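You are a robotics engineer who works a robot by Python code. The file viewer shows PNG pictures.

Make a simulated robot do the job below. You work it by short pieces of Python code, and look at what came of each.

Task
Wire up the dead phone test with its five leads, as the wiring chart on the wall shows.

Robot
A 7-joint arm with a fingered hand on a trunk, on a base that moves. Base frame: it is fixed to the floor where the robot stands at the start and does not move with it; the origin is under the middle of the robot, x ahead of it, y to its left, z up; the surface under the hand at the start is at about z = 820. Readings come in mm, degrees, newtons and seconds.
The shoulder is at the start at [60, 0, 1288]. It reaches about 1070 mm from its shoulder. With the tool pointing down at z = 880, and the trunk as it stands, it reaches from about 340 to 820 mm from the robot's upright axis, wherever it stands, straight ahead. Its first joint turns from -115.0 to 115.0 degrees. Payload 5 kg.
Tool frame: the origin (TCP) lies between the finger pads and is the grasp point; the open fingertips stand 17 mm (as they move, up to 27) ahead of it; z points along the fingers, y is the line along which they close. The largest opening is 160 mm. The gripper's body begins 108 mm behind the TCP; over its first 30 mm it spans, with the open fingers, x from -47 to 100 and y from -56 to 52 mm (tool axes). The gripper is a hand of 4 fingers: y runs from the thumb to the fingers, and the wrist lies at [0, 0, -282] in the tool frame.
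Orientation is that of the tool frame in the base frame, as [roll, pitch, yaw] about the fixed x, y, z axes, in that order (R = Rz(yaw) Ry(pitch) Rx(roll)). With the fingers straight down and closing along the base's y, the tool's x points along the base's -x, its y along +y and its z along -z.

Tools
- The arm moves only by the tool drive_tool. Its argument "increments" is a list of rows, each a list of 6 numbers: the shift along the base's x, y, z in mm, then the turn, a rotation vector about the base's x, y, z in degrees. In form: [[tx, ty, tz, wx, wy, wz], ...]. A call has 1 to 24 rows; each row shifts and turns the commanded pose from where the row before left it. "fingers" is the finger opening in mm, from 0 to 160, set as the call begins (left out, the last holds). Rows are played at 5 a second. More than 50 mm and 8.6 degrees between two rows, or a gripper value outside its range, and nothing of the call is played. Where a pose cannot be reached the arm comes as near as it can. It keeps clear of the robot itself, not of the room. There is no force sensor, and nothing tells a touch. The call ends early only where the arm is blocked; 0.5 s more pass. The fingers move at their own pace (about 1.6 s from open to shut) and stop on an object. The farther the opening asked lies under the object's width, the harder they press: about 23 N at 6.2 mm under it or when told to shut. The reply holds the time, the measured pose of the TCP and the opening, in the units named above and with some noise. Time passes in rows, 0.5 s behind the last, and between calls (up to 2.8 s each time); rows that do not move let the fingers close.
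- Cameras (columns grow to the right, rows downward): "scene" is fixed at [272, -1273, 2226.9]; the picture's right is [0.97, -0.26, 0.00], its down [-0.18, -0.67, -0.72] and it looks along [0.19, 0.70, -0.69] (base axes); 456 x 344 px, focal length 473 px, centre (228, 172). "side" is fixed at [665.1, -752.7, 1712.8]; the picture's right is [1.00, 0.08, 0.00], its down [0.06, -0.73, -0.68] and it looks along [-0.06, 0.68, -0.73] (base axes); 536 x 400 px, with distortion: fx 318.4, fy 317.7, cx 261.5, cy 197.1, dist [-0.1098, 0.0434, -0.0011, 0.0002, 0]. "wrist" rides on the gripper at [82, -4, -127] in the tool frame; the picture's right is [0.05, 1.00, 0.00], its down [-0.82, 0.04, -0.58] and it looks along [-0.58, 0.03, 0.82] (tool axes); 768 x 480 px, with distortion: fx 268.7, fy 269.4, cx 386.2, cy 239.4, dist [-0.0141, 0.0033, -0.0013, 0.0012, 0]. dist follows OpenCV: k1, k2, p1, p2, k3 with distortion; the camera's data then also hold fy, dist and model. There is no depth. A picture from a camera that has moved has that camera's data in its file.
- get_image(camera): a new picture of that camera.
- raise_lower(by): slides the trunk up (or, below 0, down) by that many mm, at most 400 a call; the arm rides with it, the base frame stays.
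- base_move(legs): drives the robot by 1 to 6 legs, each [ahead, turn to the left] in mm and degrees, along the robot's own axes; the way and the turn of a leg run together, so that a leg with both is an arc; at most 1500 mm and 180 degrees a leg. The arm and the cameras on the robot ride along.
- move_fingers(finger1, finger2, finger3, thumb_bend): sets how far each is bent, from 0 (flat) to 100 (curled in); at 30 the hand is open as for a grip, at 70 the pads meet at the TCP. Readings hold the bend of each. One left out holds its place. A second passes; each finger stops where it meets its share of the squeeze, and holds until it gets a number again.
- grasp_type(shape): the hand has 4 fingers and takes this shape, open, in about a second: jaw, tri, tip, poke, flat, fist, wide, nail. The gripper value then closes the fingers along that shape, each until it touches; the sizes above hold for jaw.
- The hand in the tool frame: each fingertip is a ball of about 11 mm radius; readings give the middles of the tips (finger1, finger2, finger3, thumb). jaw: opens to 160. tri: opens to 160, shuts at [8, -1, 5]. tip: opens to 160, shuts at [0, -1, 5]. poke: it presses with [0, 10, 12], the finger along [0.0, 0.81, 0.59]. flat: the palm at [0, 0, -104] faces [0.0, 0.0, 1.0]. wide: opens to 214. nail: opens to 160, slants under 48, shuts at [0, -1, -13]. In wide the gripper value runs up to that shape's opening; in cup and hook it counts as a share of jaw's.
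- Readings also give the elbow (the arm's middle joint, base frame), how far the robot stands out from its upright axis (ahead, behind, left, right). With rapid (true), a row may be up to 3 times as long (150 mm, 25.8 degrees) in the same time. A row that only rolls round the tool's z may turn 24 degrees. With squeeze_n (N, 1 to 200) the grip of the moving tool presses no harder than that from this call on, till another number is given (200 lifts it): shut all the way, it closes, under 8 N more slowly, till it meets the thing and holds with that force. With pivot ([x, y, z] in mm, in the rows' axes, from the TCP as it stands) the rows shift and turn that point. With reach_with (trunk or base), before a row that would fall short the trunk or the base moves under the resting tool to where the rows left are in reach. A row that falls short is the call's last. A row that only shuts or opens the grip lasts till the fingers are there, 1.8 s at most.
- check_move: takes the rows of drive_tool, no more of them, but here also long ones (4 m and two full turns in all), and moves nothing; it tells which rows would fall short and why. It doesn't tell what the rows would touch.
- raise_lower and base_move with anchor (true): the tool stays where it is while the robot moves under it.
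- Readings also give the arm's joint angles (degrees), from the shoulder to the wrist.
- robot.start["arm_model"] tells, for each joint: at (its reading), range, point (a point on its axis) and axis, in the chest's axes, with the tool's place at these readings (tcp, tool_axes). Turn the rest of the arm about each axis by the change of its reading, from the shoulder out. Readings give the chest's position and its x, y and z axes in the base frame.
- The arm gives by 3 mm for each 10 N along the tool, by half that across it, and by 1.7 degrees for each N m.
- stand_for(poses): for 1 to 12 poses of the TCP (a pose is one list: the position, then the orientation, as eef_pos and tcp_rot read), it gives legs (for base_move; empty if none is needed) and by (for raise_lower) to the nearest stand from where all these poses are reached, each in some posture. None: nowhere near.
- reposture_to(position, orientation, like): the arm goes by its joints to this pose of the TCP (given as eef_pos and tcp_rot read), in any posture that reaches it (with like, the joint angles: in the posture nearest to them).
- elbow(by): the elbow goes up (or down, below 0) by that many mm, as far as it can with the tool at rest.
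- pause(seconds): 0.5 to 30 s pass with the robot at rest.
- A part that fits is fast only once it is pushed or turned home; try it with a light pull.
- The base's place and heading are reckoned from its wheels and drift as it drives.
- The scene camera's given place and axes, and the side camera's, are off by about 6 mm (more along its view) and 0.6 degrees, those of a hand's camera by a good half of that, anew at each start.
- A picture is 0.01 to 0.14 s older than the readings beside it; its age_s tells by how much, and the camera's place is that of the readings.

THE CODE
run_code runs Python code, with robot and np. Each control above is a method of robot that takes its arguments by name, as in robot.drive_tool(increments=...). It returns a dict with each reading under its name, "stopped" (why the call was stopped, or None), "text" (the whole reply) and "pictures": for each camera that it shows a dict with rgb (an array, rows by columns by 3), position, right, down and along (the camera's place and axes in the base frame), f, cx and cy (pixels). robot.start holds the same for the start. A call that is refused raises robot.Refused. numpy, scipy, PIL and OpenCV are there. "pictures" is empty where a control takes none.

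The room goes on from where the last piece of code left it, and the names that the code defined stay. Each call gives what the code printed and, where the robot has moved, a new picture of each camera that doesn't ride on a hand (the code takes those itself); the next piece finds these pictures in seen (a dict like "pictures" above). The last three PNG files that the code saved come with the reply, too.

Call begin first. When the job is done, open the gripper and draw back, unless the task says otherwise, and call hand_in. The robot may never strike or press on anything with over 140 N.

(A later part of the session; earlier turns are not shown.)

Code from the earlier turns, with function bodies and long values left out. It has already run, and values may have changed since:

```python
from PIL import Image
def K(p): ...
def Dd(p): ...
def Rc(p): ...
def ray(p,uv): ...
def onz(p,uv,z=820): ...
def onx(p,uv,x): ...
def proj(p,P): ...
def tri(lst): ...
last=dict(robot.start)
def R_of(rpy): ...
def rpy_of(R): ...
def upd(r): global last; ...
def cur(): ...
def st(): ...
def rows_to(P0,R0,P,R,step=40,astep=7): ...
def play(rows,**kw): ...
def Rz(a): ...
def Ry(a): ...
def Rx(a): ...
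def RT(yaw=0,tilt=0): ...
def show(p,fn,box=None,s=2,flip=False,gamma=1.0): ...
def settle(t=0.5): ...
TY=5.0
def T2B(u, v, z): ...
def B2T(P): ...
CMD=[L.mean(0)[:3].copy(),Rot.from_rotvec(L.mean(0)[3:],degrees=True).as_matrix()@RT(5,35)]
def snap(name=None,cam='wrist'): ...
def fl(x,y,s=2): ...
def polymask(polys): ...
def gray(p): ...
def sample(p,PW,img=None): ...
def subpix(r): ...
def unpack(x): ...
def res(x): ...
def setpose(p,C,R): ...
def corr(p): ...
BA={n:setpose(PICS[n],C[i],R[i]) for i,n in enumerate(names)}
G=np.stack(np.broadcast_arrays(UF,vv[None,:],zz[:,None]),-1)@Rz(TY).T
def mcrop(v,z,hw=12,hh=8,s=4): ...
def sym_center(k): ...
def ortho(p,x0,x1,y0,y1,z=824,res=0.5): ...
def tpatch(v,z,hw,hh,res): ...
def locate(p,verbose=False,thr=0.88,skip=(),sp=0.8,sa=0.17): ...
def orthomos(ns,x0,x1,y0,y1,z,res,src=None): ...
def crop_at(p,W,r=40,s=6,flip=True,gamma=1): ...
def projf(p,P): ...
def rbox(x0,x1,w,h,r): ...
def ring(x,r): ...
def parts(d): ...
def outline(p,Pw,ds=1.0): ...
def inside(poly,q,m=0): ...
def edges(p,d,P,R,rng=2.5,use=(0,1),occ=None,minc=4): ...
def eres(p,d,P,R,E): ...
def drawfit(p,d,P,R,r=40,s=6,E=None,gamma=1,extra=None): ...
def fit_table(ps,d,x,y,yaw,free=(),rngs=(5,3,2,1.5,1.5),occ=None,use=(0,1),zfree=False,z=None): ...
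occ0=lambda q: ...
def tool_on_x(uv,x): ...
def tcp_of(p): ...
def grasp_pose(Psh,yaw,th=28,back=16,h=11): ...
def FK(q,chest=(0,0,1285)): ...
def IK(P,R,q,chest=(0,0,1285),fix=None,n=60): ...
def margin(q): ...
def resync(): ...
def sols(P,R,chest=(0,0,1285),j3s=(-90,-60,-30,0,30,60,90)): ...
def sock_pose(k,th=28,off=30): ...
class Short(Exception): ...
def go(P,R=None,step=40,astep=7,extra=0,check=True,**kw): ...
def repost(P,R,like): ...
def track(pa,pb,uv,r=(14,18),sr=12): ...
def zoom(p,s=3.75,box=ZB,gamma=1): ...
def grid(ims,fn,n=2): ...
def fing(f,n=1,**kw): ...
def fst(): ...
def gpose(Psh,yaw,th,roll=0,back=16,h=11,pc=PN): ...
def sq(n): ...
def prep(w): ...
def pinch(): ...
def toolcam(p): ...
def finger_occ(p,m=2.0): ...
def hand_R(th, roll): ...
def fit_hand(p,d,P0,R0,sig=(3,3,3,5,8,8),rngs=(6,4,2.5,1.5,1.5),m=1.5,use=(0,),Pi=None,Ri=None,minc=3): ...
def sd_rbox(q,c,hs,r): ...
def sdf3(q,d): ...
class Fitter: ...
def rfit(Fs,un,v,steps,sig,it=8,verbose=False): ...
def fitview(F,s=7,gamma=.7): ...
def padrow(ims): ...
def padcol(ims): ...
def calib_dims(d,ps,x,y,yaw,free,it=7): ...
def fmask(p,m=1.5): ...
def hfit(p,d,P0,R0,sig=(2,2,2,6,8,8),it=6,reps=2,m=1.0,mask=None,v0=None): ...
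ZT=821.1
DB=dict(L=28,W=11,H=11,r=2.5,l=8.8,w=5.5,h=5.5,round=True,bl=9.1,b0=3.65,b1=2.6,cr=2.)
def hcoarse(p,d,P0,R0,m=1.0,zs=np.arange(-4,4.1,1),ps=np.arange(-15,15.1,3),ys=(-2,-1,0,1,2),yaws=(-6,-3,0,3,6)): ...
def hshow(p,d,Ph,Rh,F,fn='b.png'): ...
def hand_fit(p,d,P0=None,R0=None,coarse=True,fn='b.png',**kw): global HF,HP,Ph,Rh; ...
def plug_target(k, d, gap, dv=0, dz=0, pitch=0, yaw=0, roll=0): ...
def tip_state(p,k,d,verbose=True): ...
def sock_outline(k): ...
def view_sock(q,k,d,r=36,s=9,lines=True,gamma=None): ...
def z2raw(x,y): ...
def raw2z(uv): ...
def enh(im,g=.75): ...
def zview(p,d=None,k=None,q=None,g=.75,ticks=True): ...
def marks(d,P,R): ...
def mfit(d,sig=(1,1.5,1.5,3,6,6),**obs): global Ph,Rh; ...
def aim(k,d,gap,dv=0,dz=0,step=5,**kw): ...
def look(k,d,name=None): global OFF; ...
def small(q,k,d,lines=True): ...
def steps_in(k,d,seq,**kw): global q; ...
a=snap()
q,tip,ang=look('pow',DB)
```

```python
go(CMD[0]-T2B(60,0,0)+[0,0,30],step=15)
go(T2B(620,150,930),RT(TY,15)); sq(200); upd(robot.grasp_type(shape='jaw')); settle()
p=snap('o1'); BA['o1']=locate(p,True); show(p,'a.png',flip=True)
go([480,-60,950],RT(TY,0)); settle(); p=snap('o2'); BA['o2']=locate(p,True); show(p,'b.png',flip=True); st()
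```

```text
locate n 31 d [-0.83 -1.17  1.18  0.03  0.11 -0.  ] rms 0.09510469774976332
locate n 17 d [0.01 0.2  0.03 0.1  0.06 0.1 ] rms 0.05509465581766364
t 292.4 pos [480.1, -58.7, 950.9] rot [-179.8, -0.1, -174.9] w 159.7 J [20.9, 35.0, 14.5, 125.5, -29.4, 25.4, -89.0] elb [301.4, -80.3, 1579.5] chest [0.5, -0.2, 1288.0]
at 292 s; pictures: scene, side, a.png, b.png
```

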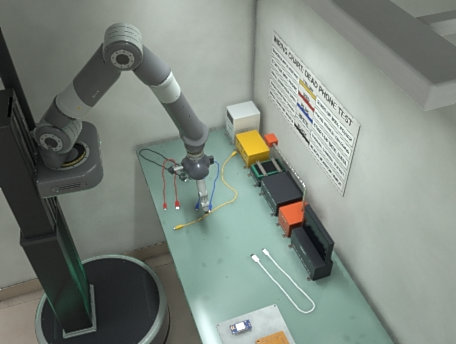

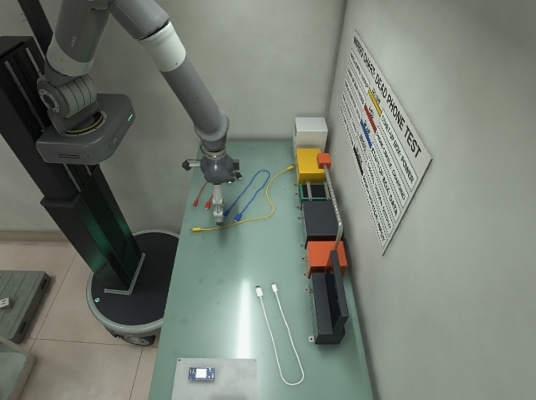

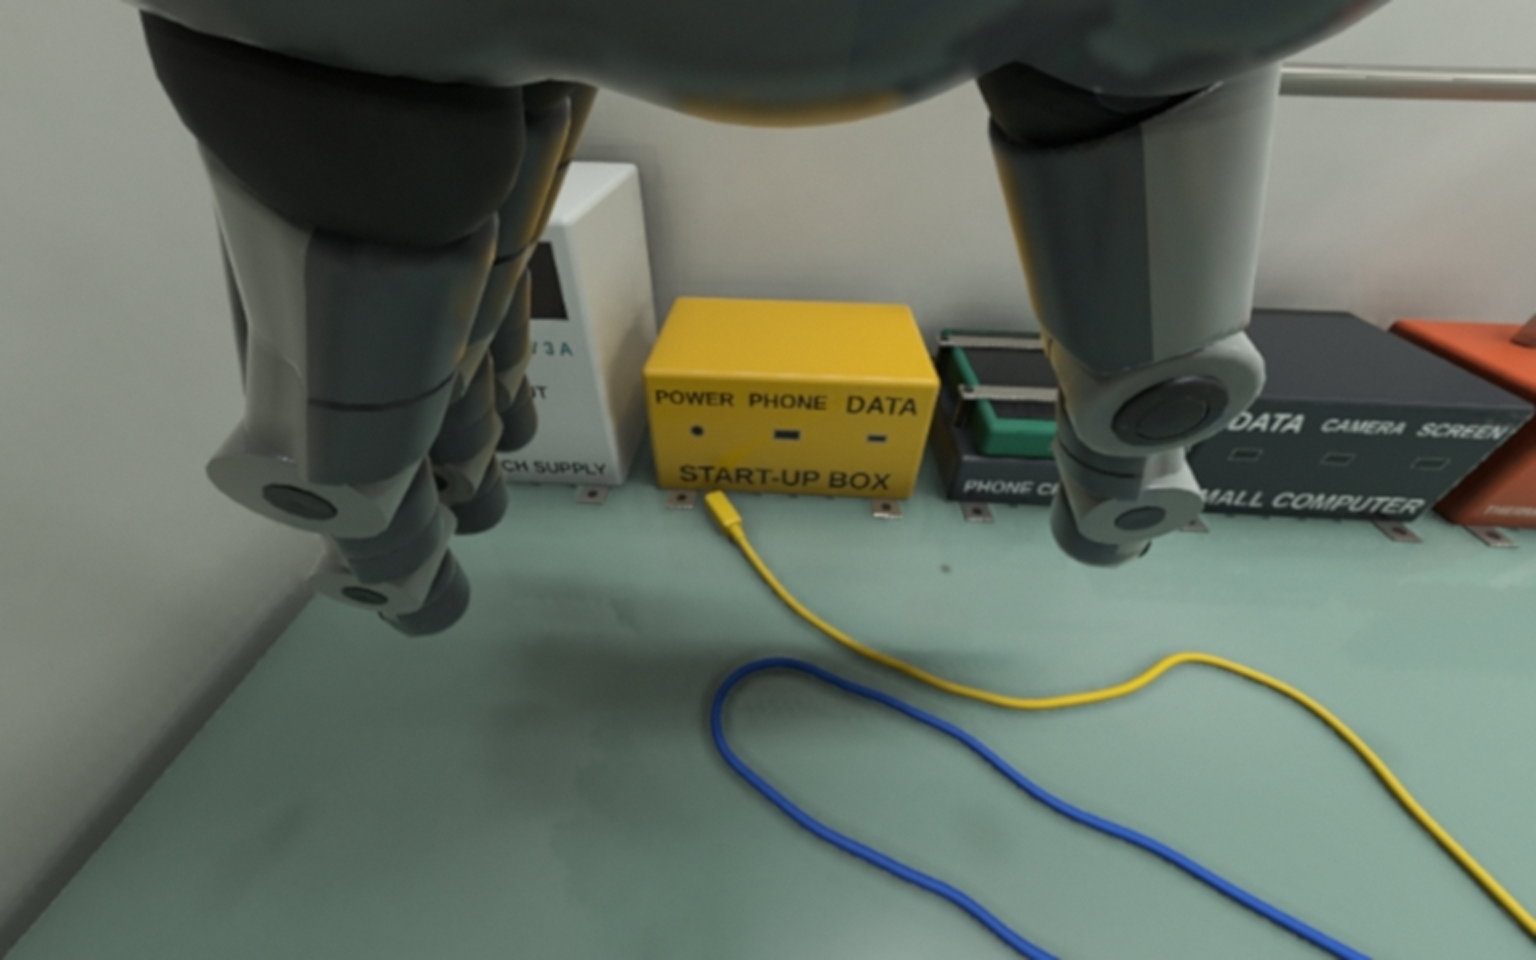

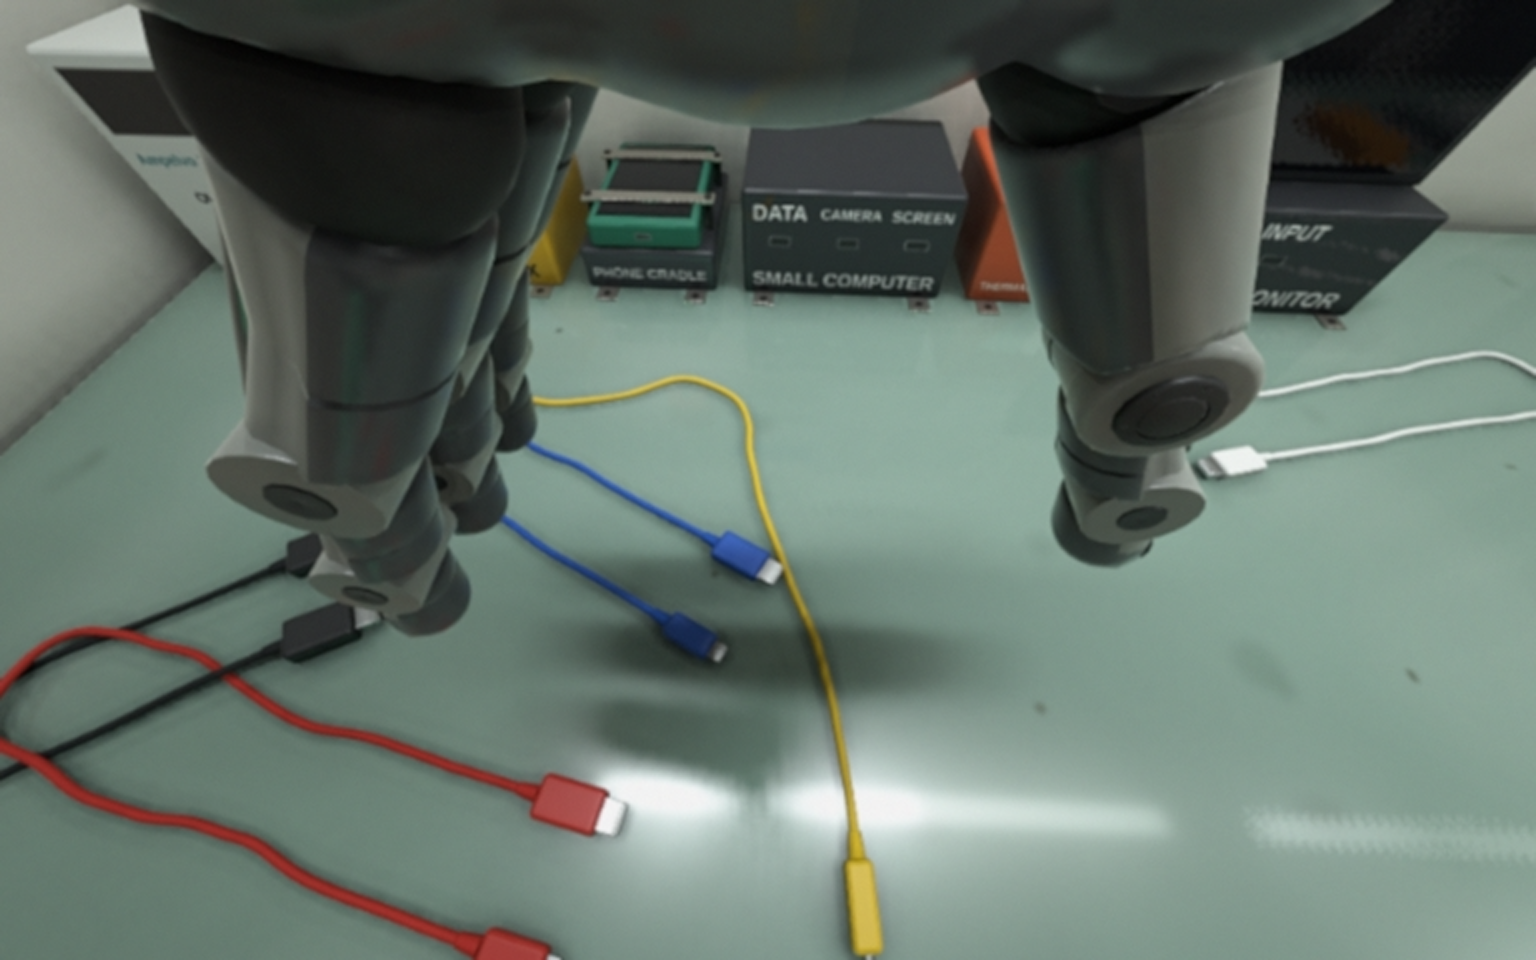

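```python
print(B2T(onz(BA['o1'],fl(713,494),ZT+11)),B2T(onz(BA['o1'],fl(732,521),ZT+11)))
def prep(w):
    sq(200); upd(robot.grasp_type(shape='nail')); fing(w,n=2); settle()
    for i in range(6):
        upd(robot.move_fingers(finger3=100,finger1=0))
        if last['bend'][2]>=98: break
    fst()
def tiny(n=1,**kw):
    return upd(robot.drive_tool(increments=[[0,0,.02*(-1)**i,0,0,0] for i in range(n)],**kw))
for N_ in (5,10):
    prep(18); sq(N_); t0=last['t']
    tiny(1,fingers=0); print(N_,round(last['t']-t0,1),end=''); fst()
    for i in range(3): tiny(1); print(N_,round(last['t']-t0,1),end=''); fst()
```

```text
[733.47 186.83 832.1 ] [712.63 174.16 832.1 ]
  z [480.1, -59.0, 951.0] w 136.1 [0.0, 71.0, 100.0, 58.0] [[29.9, 125.7, -15.9], [0.9, 18.4, -12.2], [-30.0, -25.5, -51.7], [0.3, -22.1, -13.7]]
5 1.3  z [480.1, -59.0, 951.0] w 4.8 [1.0, 75.0, 5.0, 54.0] [[30.1, 124.4, -15.4], [0.5, 7.2, -12.2], [-29.6, 119.0, -10.3], [0.1, -24.3, -12.7]]
5 2.0  z [480.1, -59.0, 951.0] w 0.0 [1.0, 75.0, 5.0, 84.0] [[30.1, 124.4, -15.4], [-0.4, 8.2, -10.3], [-29.6, 119.0, -10.3], [0.4, -13.0, -13.6]]
5 2.7  z [480.0, -59.0, 951.0] w 0.0 [12.0, 76.0, 11.0, 85.0] [[30.2, 112.6, -4.7], [0.3, 6.5, -12.0], [-30.5, 112.9, -5.1], [0.0, -11.6, -13.6]]
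5 3.1  z [480.1, -59.0, 951.0] w 0.0 [21.0, 76.0, 14.0, 85.0] [[29.6, 102.1, 0.5], [0.3, 6.5, -12.0], [-29.7, 108.8, -2.1], [0.0, -11.6, -13.6]]
  z [480.1, -59.0, 951.0] w 136.1 [0.0, 71.0, 100.0, 57.0] [[30.2, 125.7, -17.3], [-0.5, 19.9, -12.4], [-30.2, -24.3, -52.2], [0.3, -21.8, -13.9]]
10 5.5  z [480.0, -59.0, 951.0] w 19.5 [18.0, 80.0, 18.0, 50.0] [[30.0, 105.4, -1.3], [0.1, -3.7, -17.0], [-30.0, 106.4, -1.6], [0.1, -29.9, -14.8]]
10 6.3  z [480.1, -59.0, 951.0] w 19.5 [27.0, 80.0, 27.0, 50.0] [[29.6, 93.4, 4.8], [0.1, -3.7, -17.0], [-30.2, 93.7, 3.9], [0.1, -29.9, -14.8]]
10 6.9  z [480.0, -59.0, 951.0] w 19.5 [27.0, 80.0, 27.0, 50.0] [[29.6, 93.4, 4.8], [0.1, -3.7, -17.0], [-30.2, 93.7, 3.9], [0.1, -29.9, -14.8]]
10 7.6  z [480.0, -59.0, 951.0] w 19.5 [27.0, 80.0, 27.0, 50.0] [[29.6, 93.4, 4.8], [0.1, -3.7, -17.0], [-30.2, 93.7, 3.9], [0.1, -29.9, -14.8]]
at 331 s; pictures: scene, side
```

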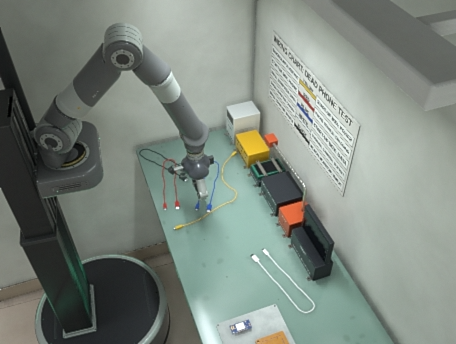

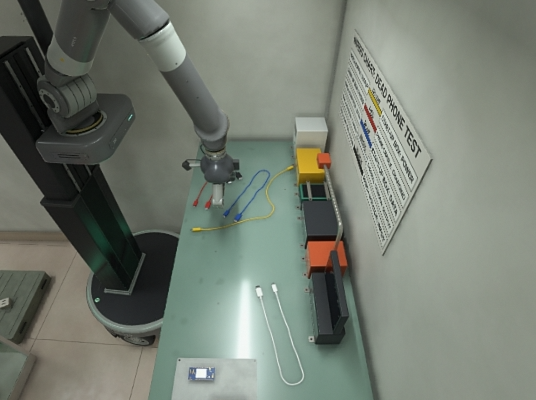

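```python
sq(200); upd(robot.grasp_type(shape='jaw'))
go(T2B(620,200,1060),RT(TY,15)); settle(); p=snap('o3'); BA['o3']=locate(p,True); show(p,'a.png',flip=True)
go(T2B(620,60,1000),RT(TY,15)); settle(); p=snap('o4'); BA['o4']=locate(p,True); show(p,'b.png',flip=True); st()
p=snap(cam='side'); show(p,'c.png',box=(170,90,350,230),s=6)
```

```text
locate n 21 d [-0.87  0.58  0.35  0.07 -0.06  0.04] rms 0.06055588724643483
locate n 27 d [ 0.4  -0.81  0.51  0.04  0.06  0.04] rms 0.09540311111879146
t 339.0 pos [612.5, 113.6, 1000.9] rot [-179.9, 14.9, -174.8] w 158.6 J [-2.9, 34.7, 11.5, 114.0, -31.8, 21.5, -64.9] elb [309.7, 23.6, 1579.7] chest [0.2, -0.9, 1287.1]
at 339 s; pictures: scene, side, a.png, b.png, c.png
```

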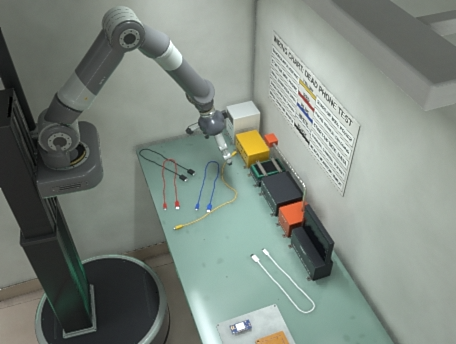

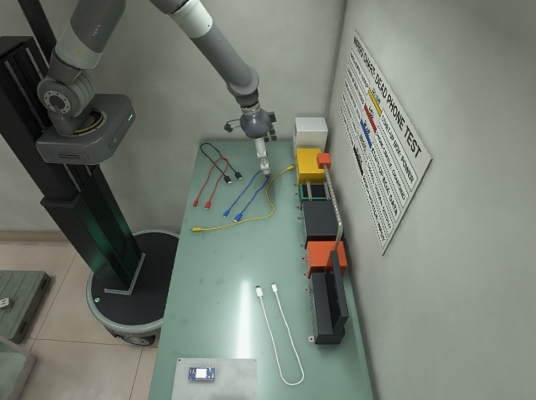

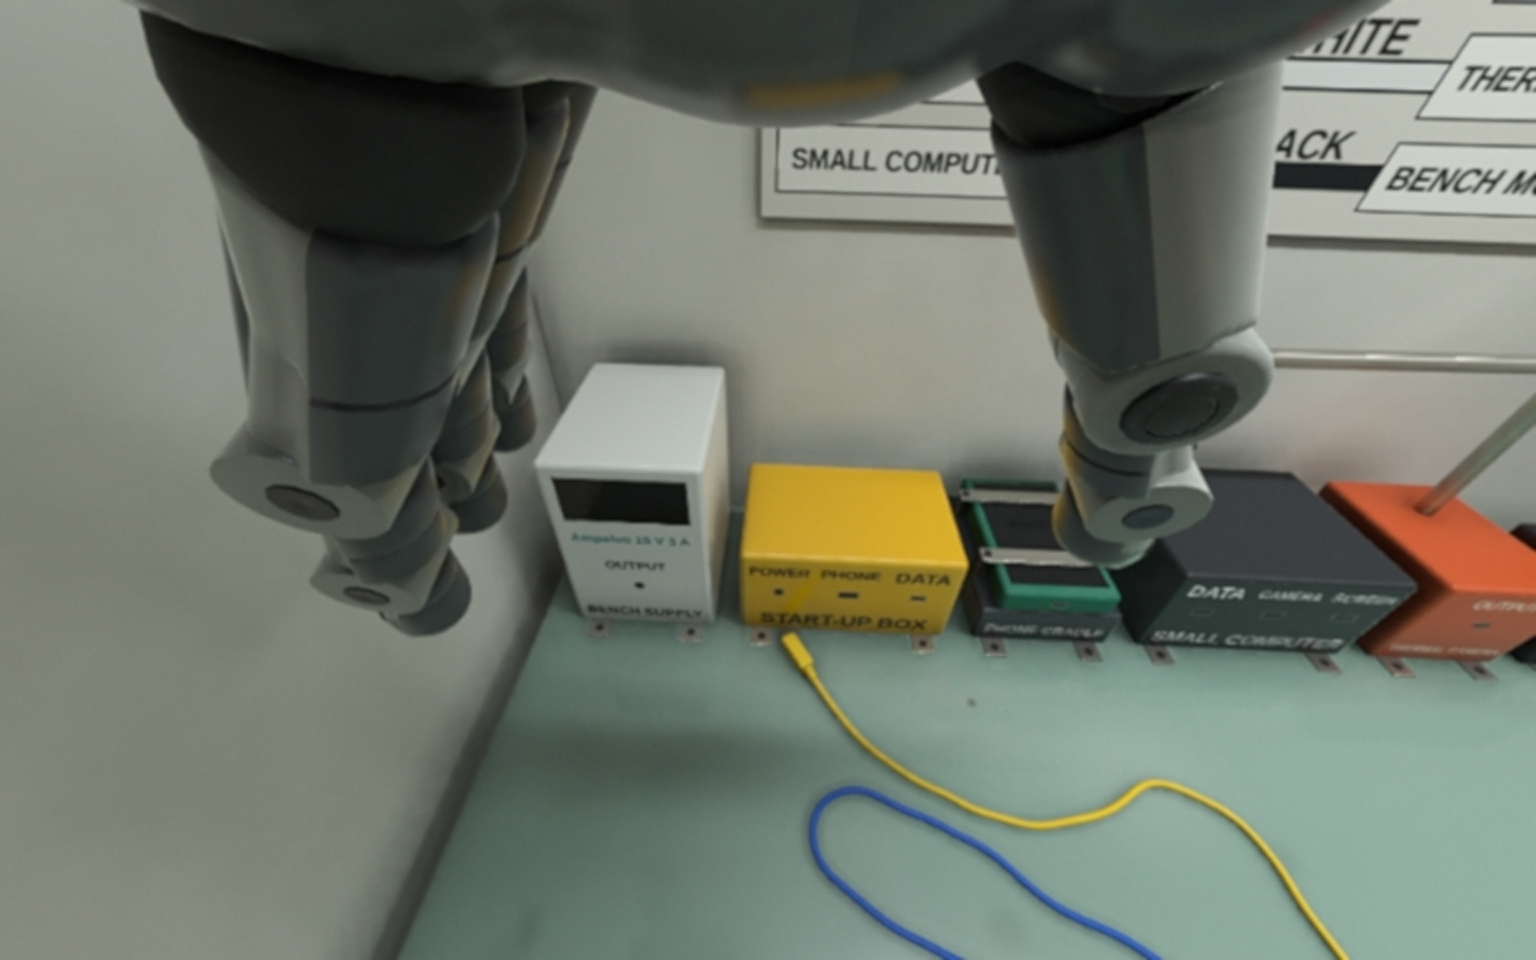

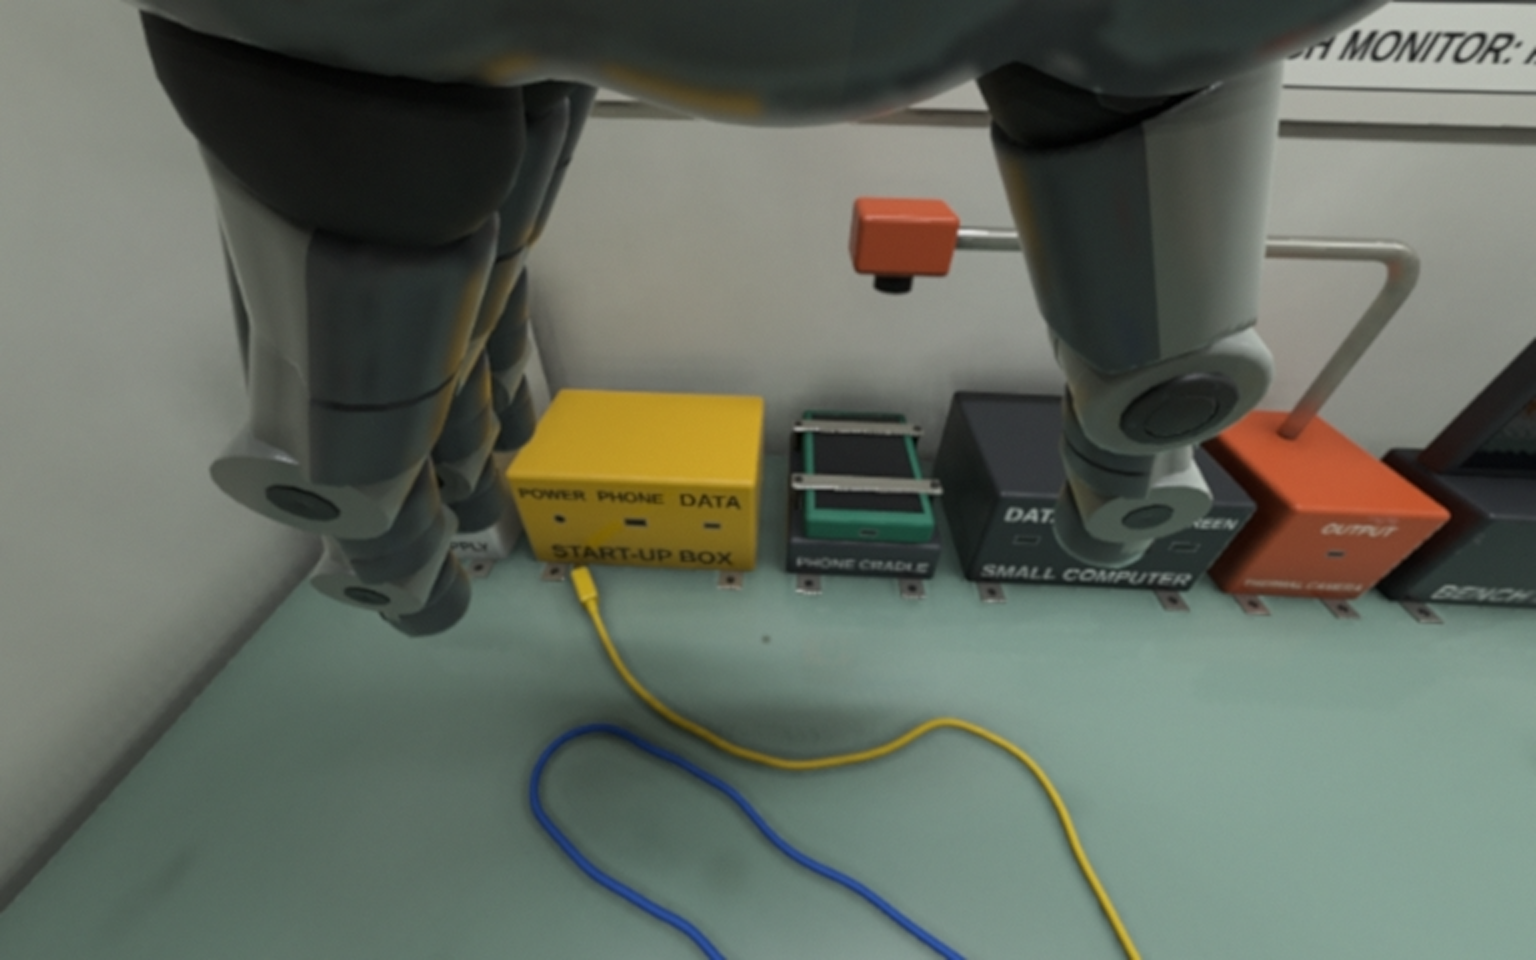

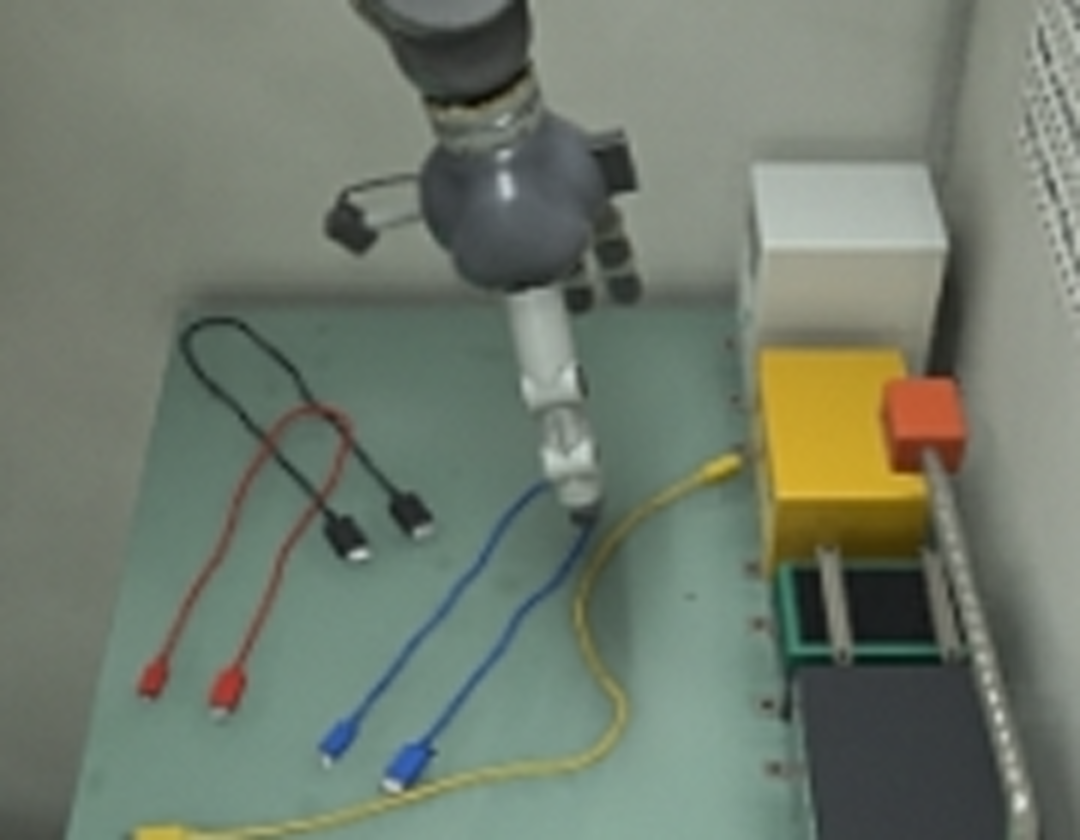

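```python
def T_(l):
    X,e=tri([(BA[n],fl(*uv)) for n,uv in l]); return B2T(X).round(1),np.abs(e).max()
print('sup FR',T_([('o3',(705,470)),('o1',(570,222)),('dev1',(165,349)),('dev3',(766,296))]))
print('sup BR',T_([('o3',(723,368)),('o1',(636,165)),('dev2',(616,290)),('dev5',(215,287))]))
print('box FR',T_([('o3',(966,566)),('o1',(937,381)),('o4',(762,484)),('dev2',(889,454))]))
print('box BR',T_([('o3',(939,472)),('o1',(909,307)),('o4',(763,398)),('dev2',(864,411))]))
print('bar1 screw L',T_([('o3',(986,552)),('o4',(797,481)),('o1',(966,390))]))
print('bar2 screw L',T_([('o3',(967,493)),('o4',(797,427)),('o1',(945,340))]))
print('head FLb',T_([('o4',(857,272)),('dev1',(572,286))]),'FRt',T_([('o4',(958,222)),('dev1',(652,235))]))
print('wall corner',T_([('o3',(548,360)),('o4',(535,345))]))
for n,uv in (('o3',(556,395)),('o3',(535,310)),('o4',(548,390))):
    o,d=ray(BA[n],fl(*uv));o=B2T(o);d=B2T(d);print(n,(o+d*(890-o[0])/d[0]))
Fs=None
d2,P,R,yw,Es,e=fit_table([BA['o1'],BA['o3'],BA['o4']],DB,*T2B(734,187,0)[:2],36,use=(0,),occ=occ0);print(P,B2T(P),yw,e)
grid([drawfit(BA[n],DB,P,R,25,8) for n in ('o1','o3','o4')],'a.png',3)
```

```text
sup FR (array([745.3, 240.3, 971.2]), np.float64(2.6))
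sup BR (array([868.3, 243.1, 971. ]), np.float64(0.3))
box FR (array([750.7,  71.9, 897.7]), np.float64(2.6))
box BR (array([842.7,  72.7, 900.4]), np.float64(0.2))
bar1 screw L (array([779.2,  46.7, 878.2]), np.float64(0.8))
bar2 screw L (array([840.6,  46.2, 879.9]), np.float64(1.2))
head FLb (array([ 792.2,   23.3, 1007.7]), np.float64(0.6)) FRt (array([ 794.3,  -24.4, 1034.9]), np.float64(1.6))
wall corner (array([4122.3, 1933.8, -728. ]), np.float64(1.9))
o3 [890.   387.23 928.66]
o3 [ 890.    386.18 1002.11]
o4 [890.   253.51 871.59]
[716.98 251.17 826.6 ] [736.14 187.72 826.6 ] 35.61497022071418 0.14356600784500786
at 339 s; pictures: a.png
```

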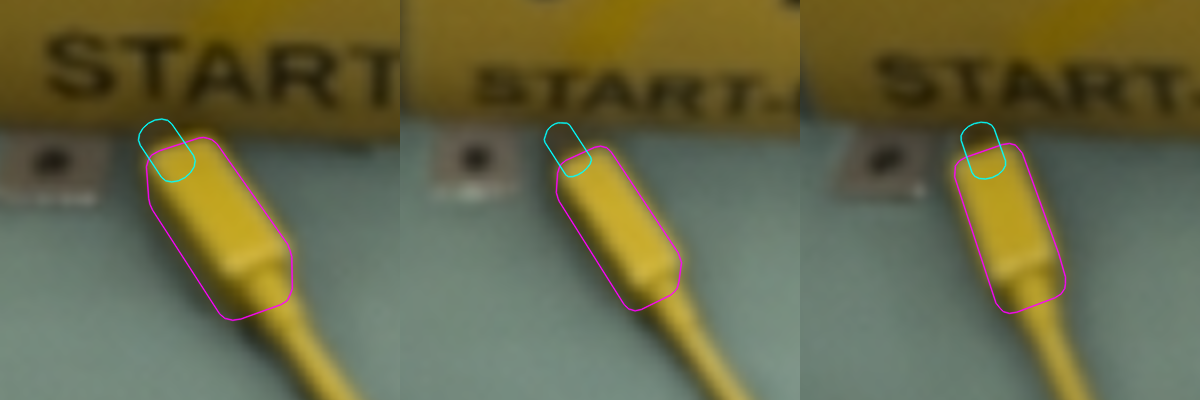

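```python
prep(19)
Pg,Rg=gpose(T2B(718,177,0),TY+13,30,roll=4,back=0,h=13,pc=pinch())
go(Pg+T2B(-40,0,70),Rg); go(Pg+T2B(-3,0,20),Rg,step=12); settle(); p=snap(); q=locate(p,True); st()
Pt,Rt=tcp_of(q);OFF=Pt-CMD[0];print(OFF,'pinch',B2T(Pt+Rt@pinch()),'f3',B2T(Pt+Rt@[-30,-4.6,-38.6]))
go(Pg-OFF+[0,0,3],Rg,step=5); settle(); p=snap(); q=locate(p,True);Pt,Rt=tcp_of(q);print('pinch',B2T(Pt+Rt@pinch()),'f3',B2T(Pt+Rt@[-30,-4.6,-38.6]))
show(p,'a.png',flip=True,gamma=.7)
```

```text
z [612.7, 114.3, 999.0] w 132.7 [2.0, 71.0, 97.0, 52.0] [[30.1, 123.0, -12.9], [0.0, 19.2, -12.1], [-30.7, -26.2, -46.0], [0.2, -22.1, -13.2]]
locate n 5 d [-1.03  1.09 -0.35 -0.04  0.09  0.08] rms 0.04978213947127172
t 355.8 pos [701.6, 242.0, 843.6] rot [175.1, 29.9, -164.4] w 133.0 J [-21.5, 61.8, -2.5, 96.0, -26.3, -10.6, -53.6] elb [393.6, 131.1, 1434.4] chest [0.1, 1.3, 1288.3]
[-0.37 -0.32  1.34] pinch [714.63 176.67 855.45] f3 [729.   172.97 892.55]
locate: too few 1
pinch [717.92 177.72 838.05] f3 [732.13 174.01 875.21]
at 357 s; pictures: scene, side, a.png
```

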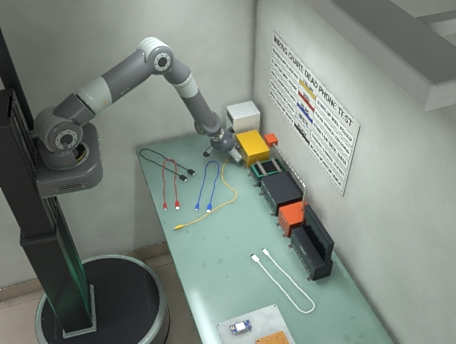

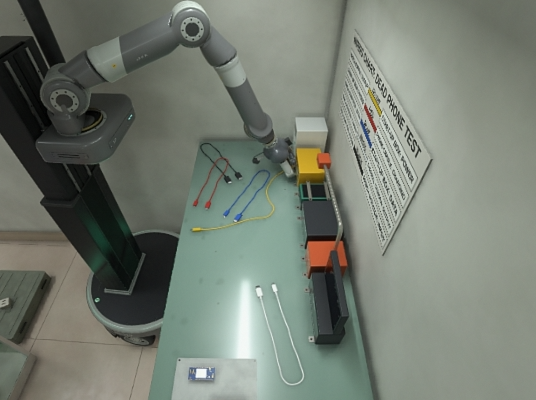

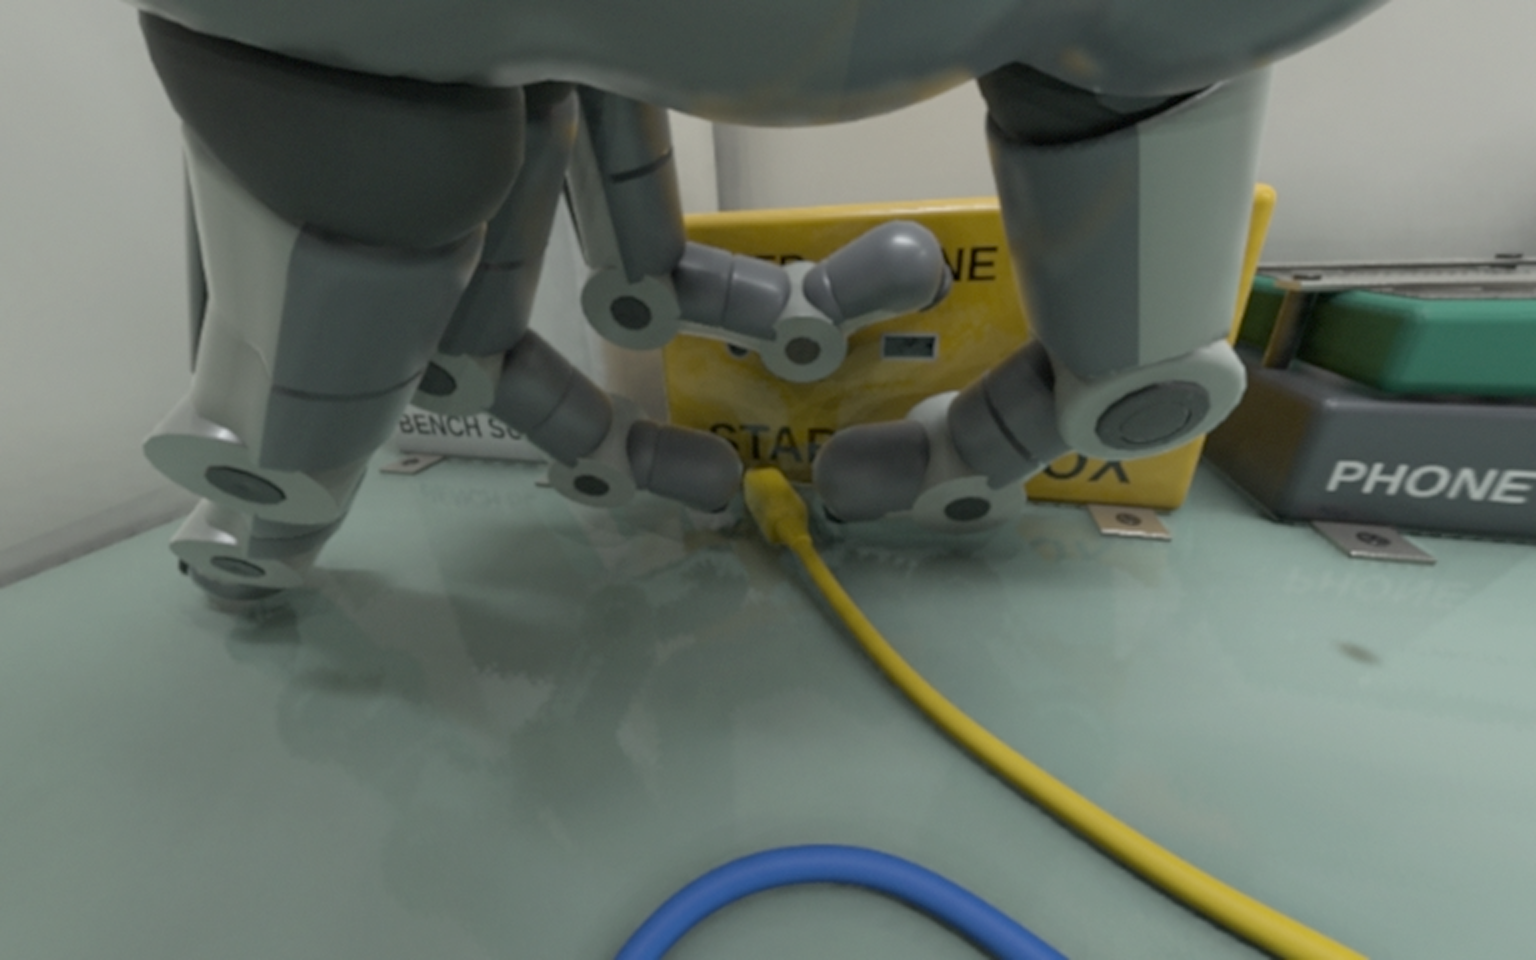

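```python
fst(); upd(robot.move_fingers(finger1=0,finger3=100)); fst()
go(Pg-OFF+[0,0,.5],Rg); settle(); a=snap(); fst()
sq(6); upd(robot.move_fingers(finger2=100)); settle(1); fst(); b=snap()
go(CMD[0]+T2B(-15,0,1),step=3); settle(); fst(); c_=snap()
go(CMD[0]+T2B(-45,-10,3),Rz(8)@CMD[1],step=6,astep=2); settle(); fst(); d_=snap()
grid([zoom(q,gamma=.7) for q in (a,b,c_,d_)],'a.png')
```

```text
z [705.7, 242.8, 825.7] w 133.1 [2.0, 71.0, 100.0, 57.0] [[30.1, 123.0, -12.9], [0.0, 19.2, -12.1], [-30.3, -26.1, -53.0], [0.2, -22.1, -13.2]]
  z [705.8, 242.3, 825.8] w 133.7 [1.0, 71.0, 100.0, 57.0] [[29.7, 123.2, -14.2], [0.0, 19.2, -12.1], [-29.6, -25.2, -52.9], [0.2, -22.1, -13.2]]
  z [706.4, 242.5, 823.3] w 136.9 [0.0, 71.0, 99.0, 57.0] [[30.0, 126.6, -16.5], [0.0, 19.2, -12.1], [-30.6, -23.1, -51.3], [-0.1, -21.0, -14.0]]
  z [706.5, 242.2, 823.4] w 140.0 [0.0, 76.0, 100.0, 57.0] [[30.5, 129.3, -19.0], [0.1, 9.5, -17.6], [-29.9, -25.1, -53.5], [-0.1, -23.4, -13.8]]
  z [691.6, 241.2, 824.4] w 139.6 [0.0, 77.0, 100.0, 57.0] [[30.5, 129.3, -19.0], [-0.2, 8.0, -19.0], [-30.1, -26.2, -53.1], [0.1, -21.8, -14.2]]
  z [646.2, 226.8, 825.6] w 139.1 [0.0, 78.0, 100.0, 58.0] [[30.5, 129.3, -19.0], [-0.7, 6.2, -18.5], [-30.1, -26.2, -53.1], [0.1, -21.8, -14.2]]
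at 367 s; pictures: scene, side, a.png
```

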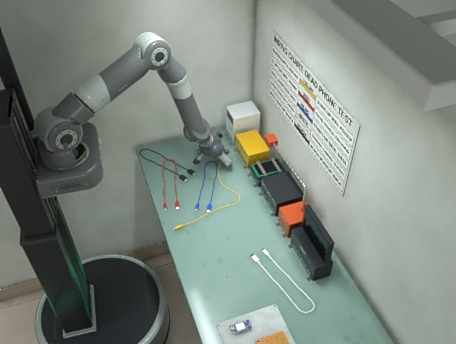

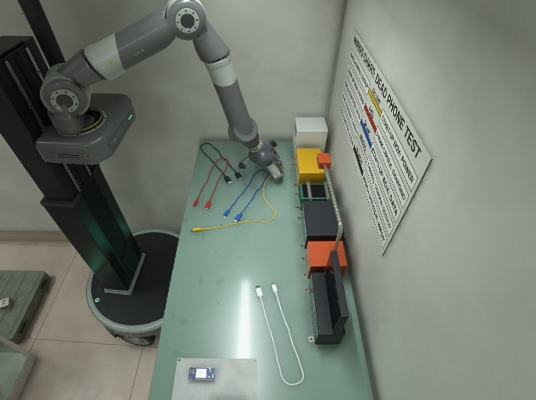

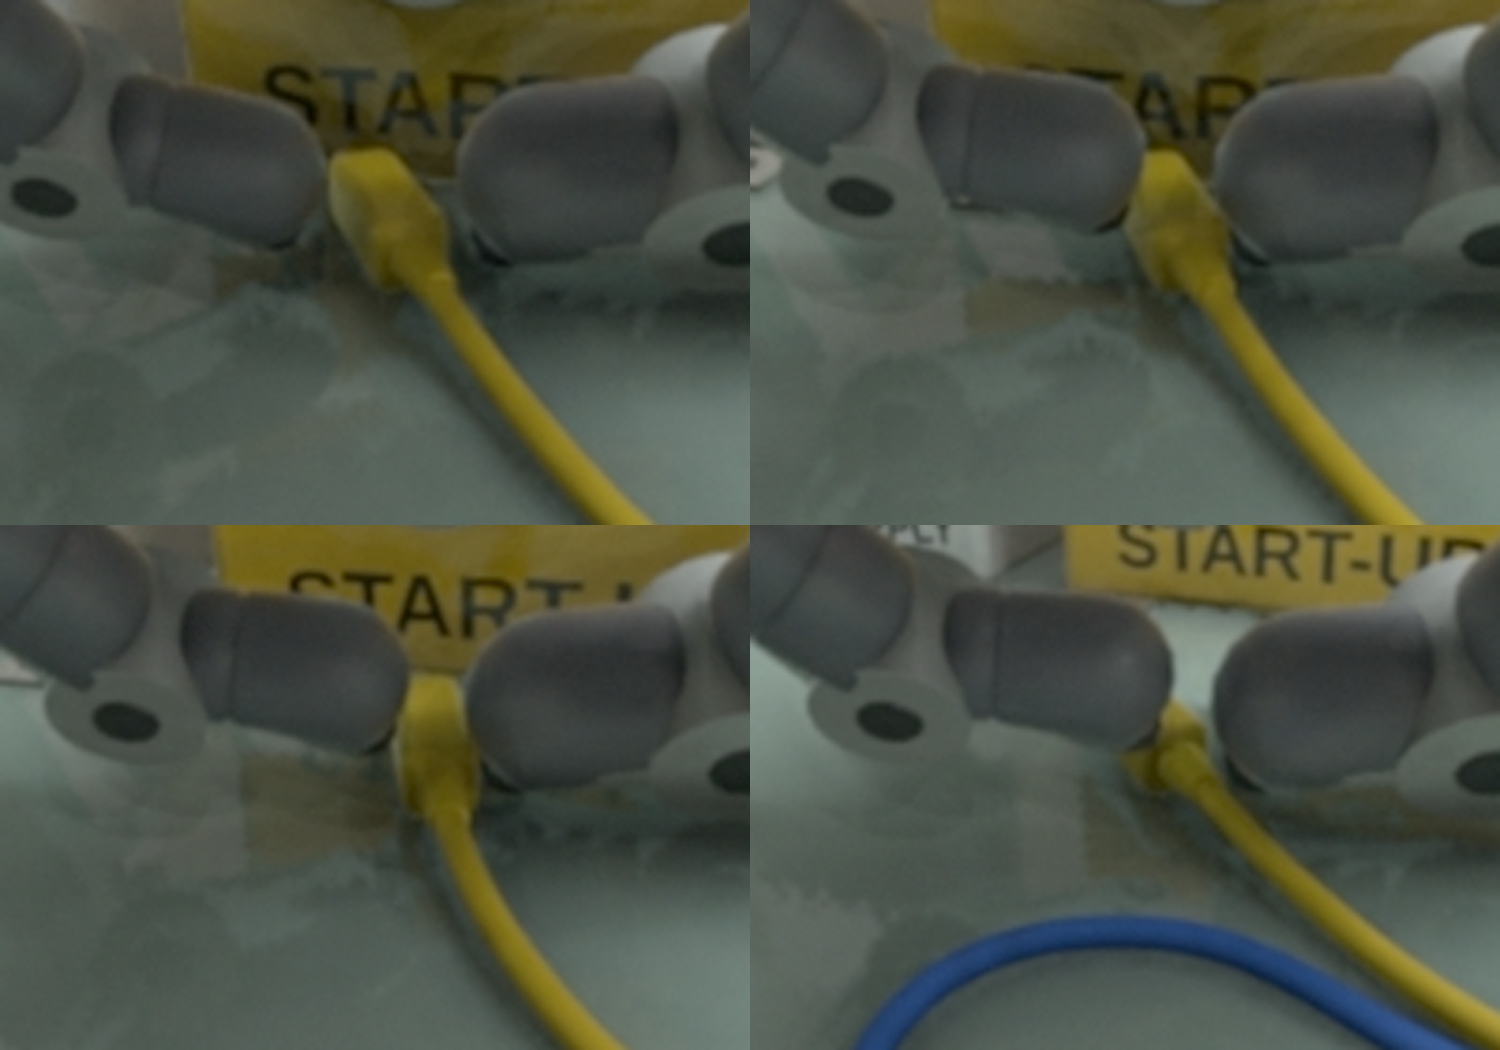

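```python
upd(robot.move_fingers(finger2=30)); a=snap()
go(CMD[0]+[0,0,50],step=12); go(CMD[0]+T2B(-20,0,40),RT(TY+20,10)); 
sq(200); upd(robot.grasp_type(shape='nail')); fing(19,n=2); settle(); fst()
p=snap('o5'); q=BA['o5']=locate(p,True); show(p,'a.png',flip=True)
```

```text
z [626.0, 226.4, 917.0] w 19.0 [1.0, 71.0, 2.0, 56.0] [[29.6, 124.6, -15.0], [-0.3, 19.3, -12.4], [-30.0, 123.0, -12.7], [-0.7, -22.7, -13.9]]
locate n 15 d [-0.05 -0.1   0.95 -0.03 -0.02  0.06] rms 0.08757026272998036
at 377 s; pictures: scene, side, a.png
```

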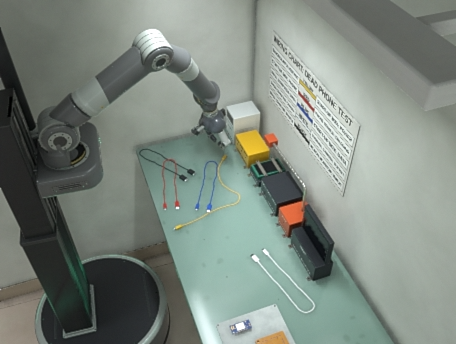

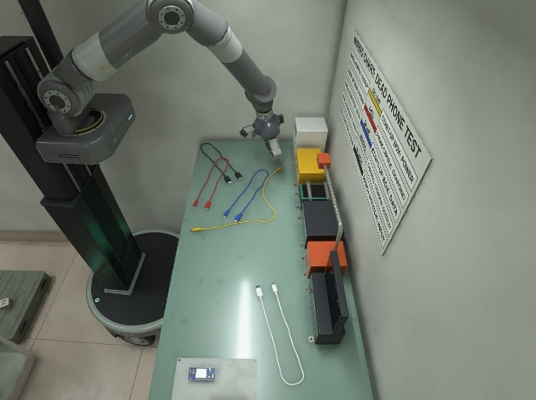

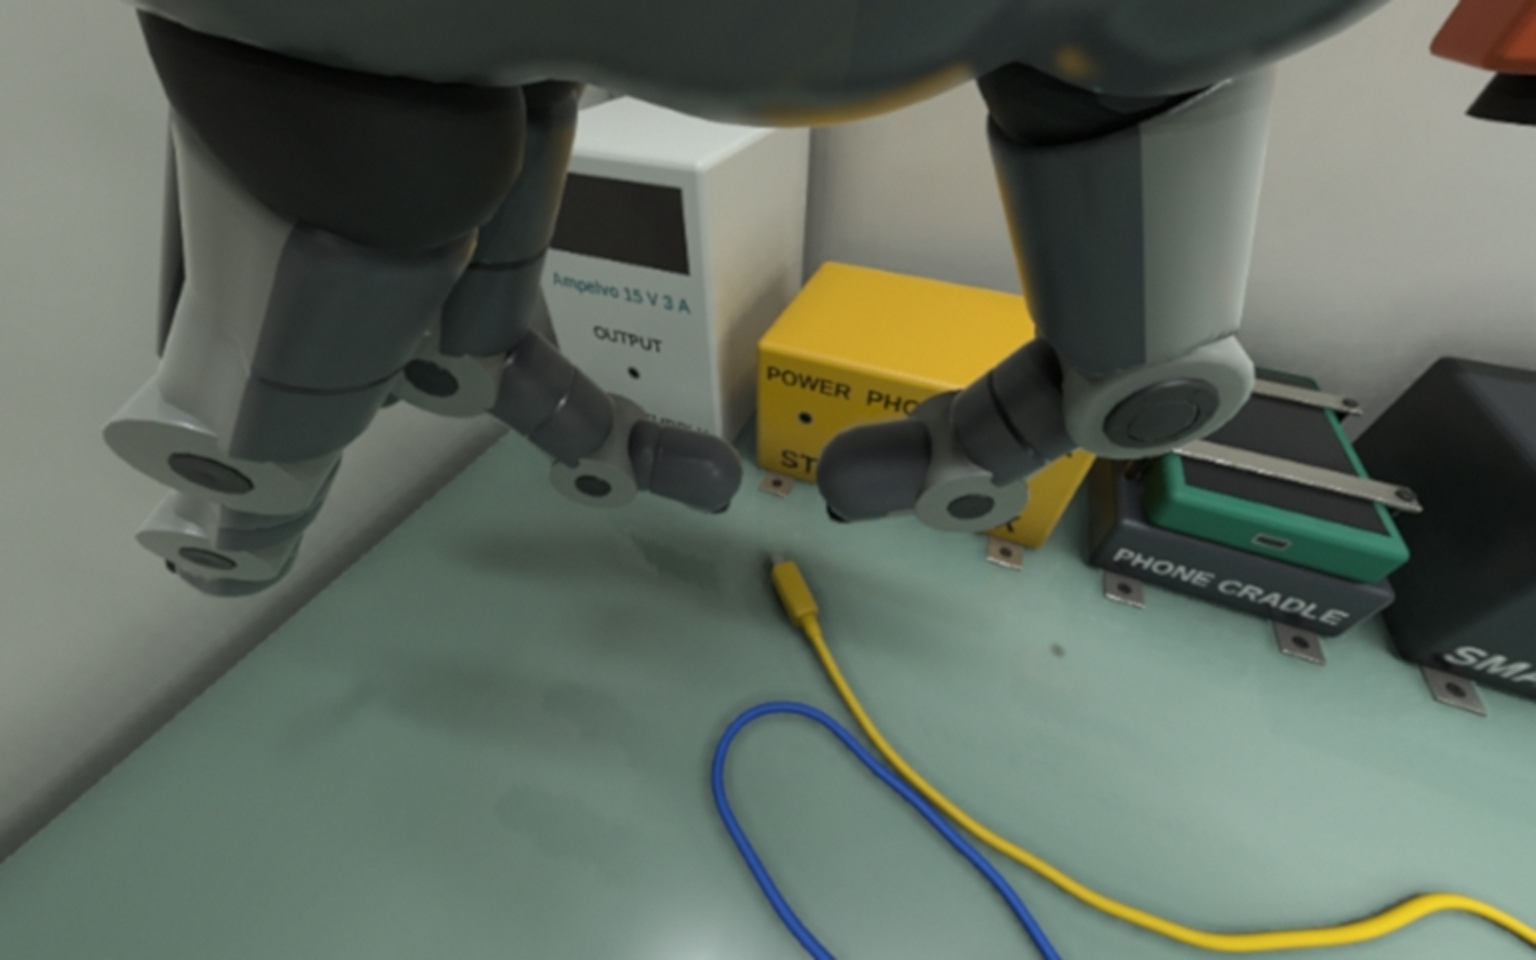

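```python
def table_fit(p,d,x,y,yaw,it=6,mask=None,reps=2):
    def un(v,j): return d,np.array([x+v[0],y+v[1],ZT+d['H']/2-.2]),Rz(yaw+v[2])
    v=np.zeros(3);mask=fmask(p,3) if mask is None else mask
    for rep in range(reps):
        F=Fitter(p,*un(v,0),mask=mask,ss=2,mg=7 if rep<reps-1 else 5,blur=1.6 if rep<reps-1 else .8)
        v,sd,e=rfit([F],un,v,[.4,.4,1.],[4,4,8],it=it)
    _,P,R=un(v,0);return P,yaw+v[2],e
def find(p,d,front,rear,s=2):
    a=onz(p,fl(*front,s),ZT+d['H']);b=onz(p,fl(*rear,s),ZT+d['H']);yw=np.degrees(np.arctan2(*(a-b)[1::-1]))
    c=(a+b)/2+Rz(yw)[:,0]*d['L']/2
    P,yw,e=table_fit(p,d,c[0],c[1],yw);print('plug',P,'yaw',round(yw,1),'e',round(e,1));return P,yw
def hover(P,yw,d,th=6,roll=1,back=17,h=14):
    global Pg,Rg,G
    Pg,Rg=gpose(P,yw,th,roll=roll,back=back,h=11.5,pc=pinch())
    go(Pg+[0,0,70],Rg); go(Pg+[0,0,h],Rg,step=14); settle(); p=corr(snap())
    P2,yw2,e=table_fit(p,d,P[0],P[1],yw);Pt,Rt=tcp_of(p)
    rel=Rz(-yw2)@(P2-Pt-Rt@pinch()); print('seen',P2,round(yw2,1),round(e,1),'rel pinch',rel,'tcp-cmd',Pt-CMD[0]); st()
    im=drawfit(p,d,P2,Rz(yw2),45,7,gamma=.7)
    Pg2,Rg2=gpose(P2,yw2,th,roll=roll,back=back,h=11.5,pc=pinch())
    off=Pt-CMD[0];off[2]=0
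    Pg,Rg=Pg2-off,Rg2;G=dict(P=P2,yw=yw2,d=d,th=th,roll=roll,back=back)
    Image.fromarray(im).save('b.png');show(p,'a.png',flip=True,gamma=.8)
P,yw=find(q,DB,(784,565),(805,606))
hover(P,yw,DB)
```

```text
plug [667.42 241.77 826.4 ] yaw 49.0 e 4.0
seen [665.63 241.9  826.4 ] 49.5 5.2 rel pinch [ 15.76   1.06 -19.89] tcp-cmd [ 0.46  0.27 -0.28]
t 379.7 pos [657.8, 230.1, 833.7] rot [178.8, 5.8, -130.9] w 19.0 J [-0.2, 69.3, 28.8, 81.4, -51.7, 40.7, -104.7] elb [431.2, 19.5, 1391.0] chest [-0.3, 0.7, 1288.4]
at 380 s; pictures: scene, side, b.png, a.png
```

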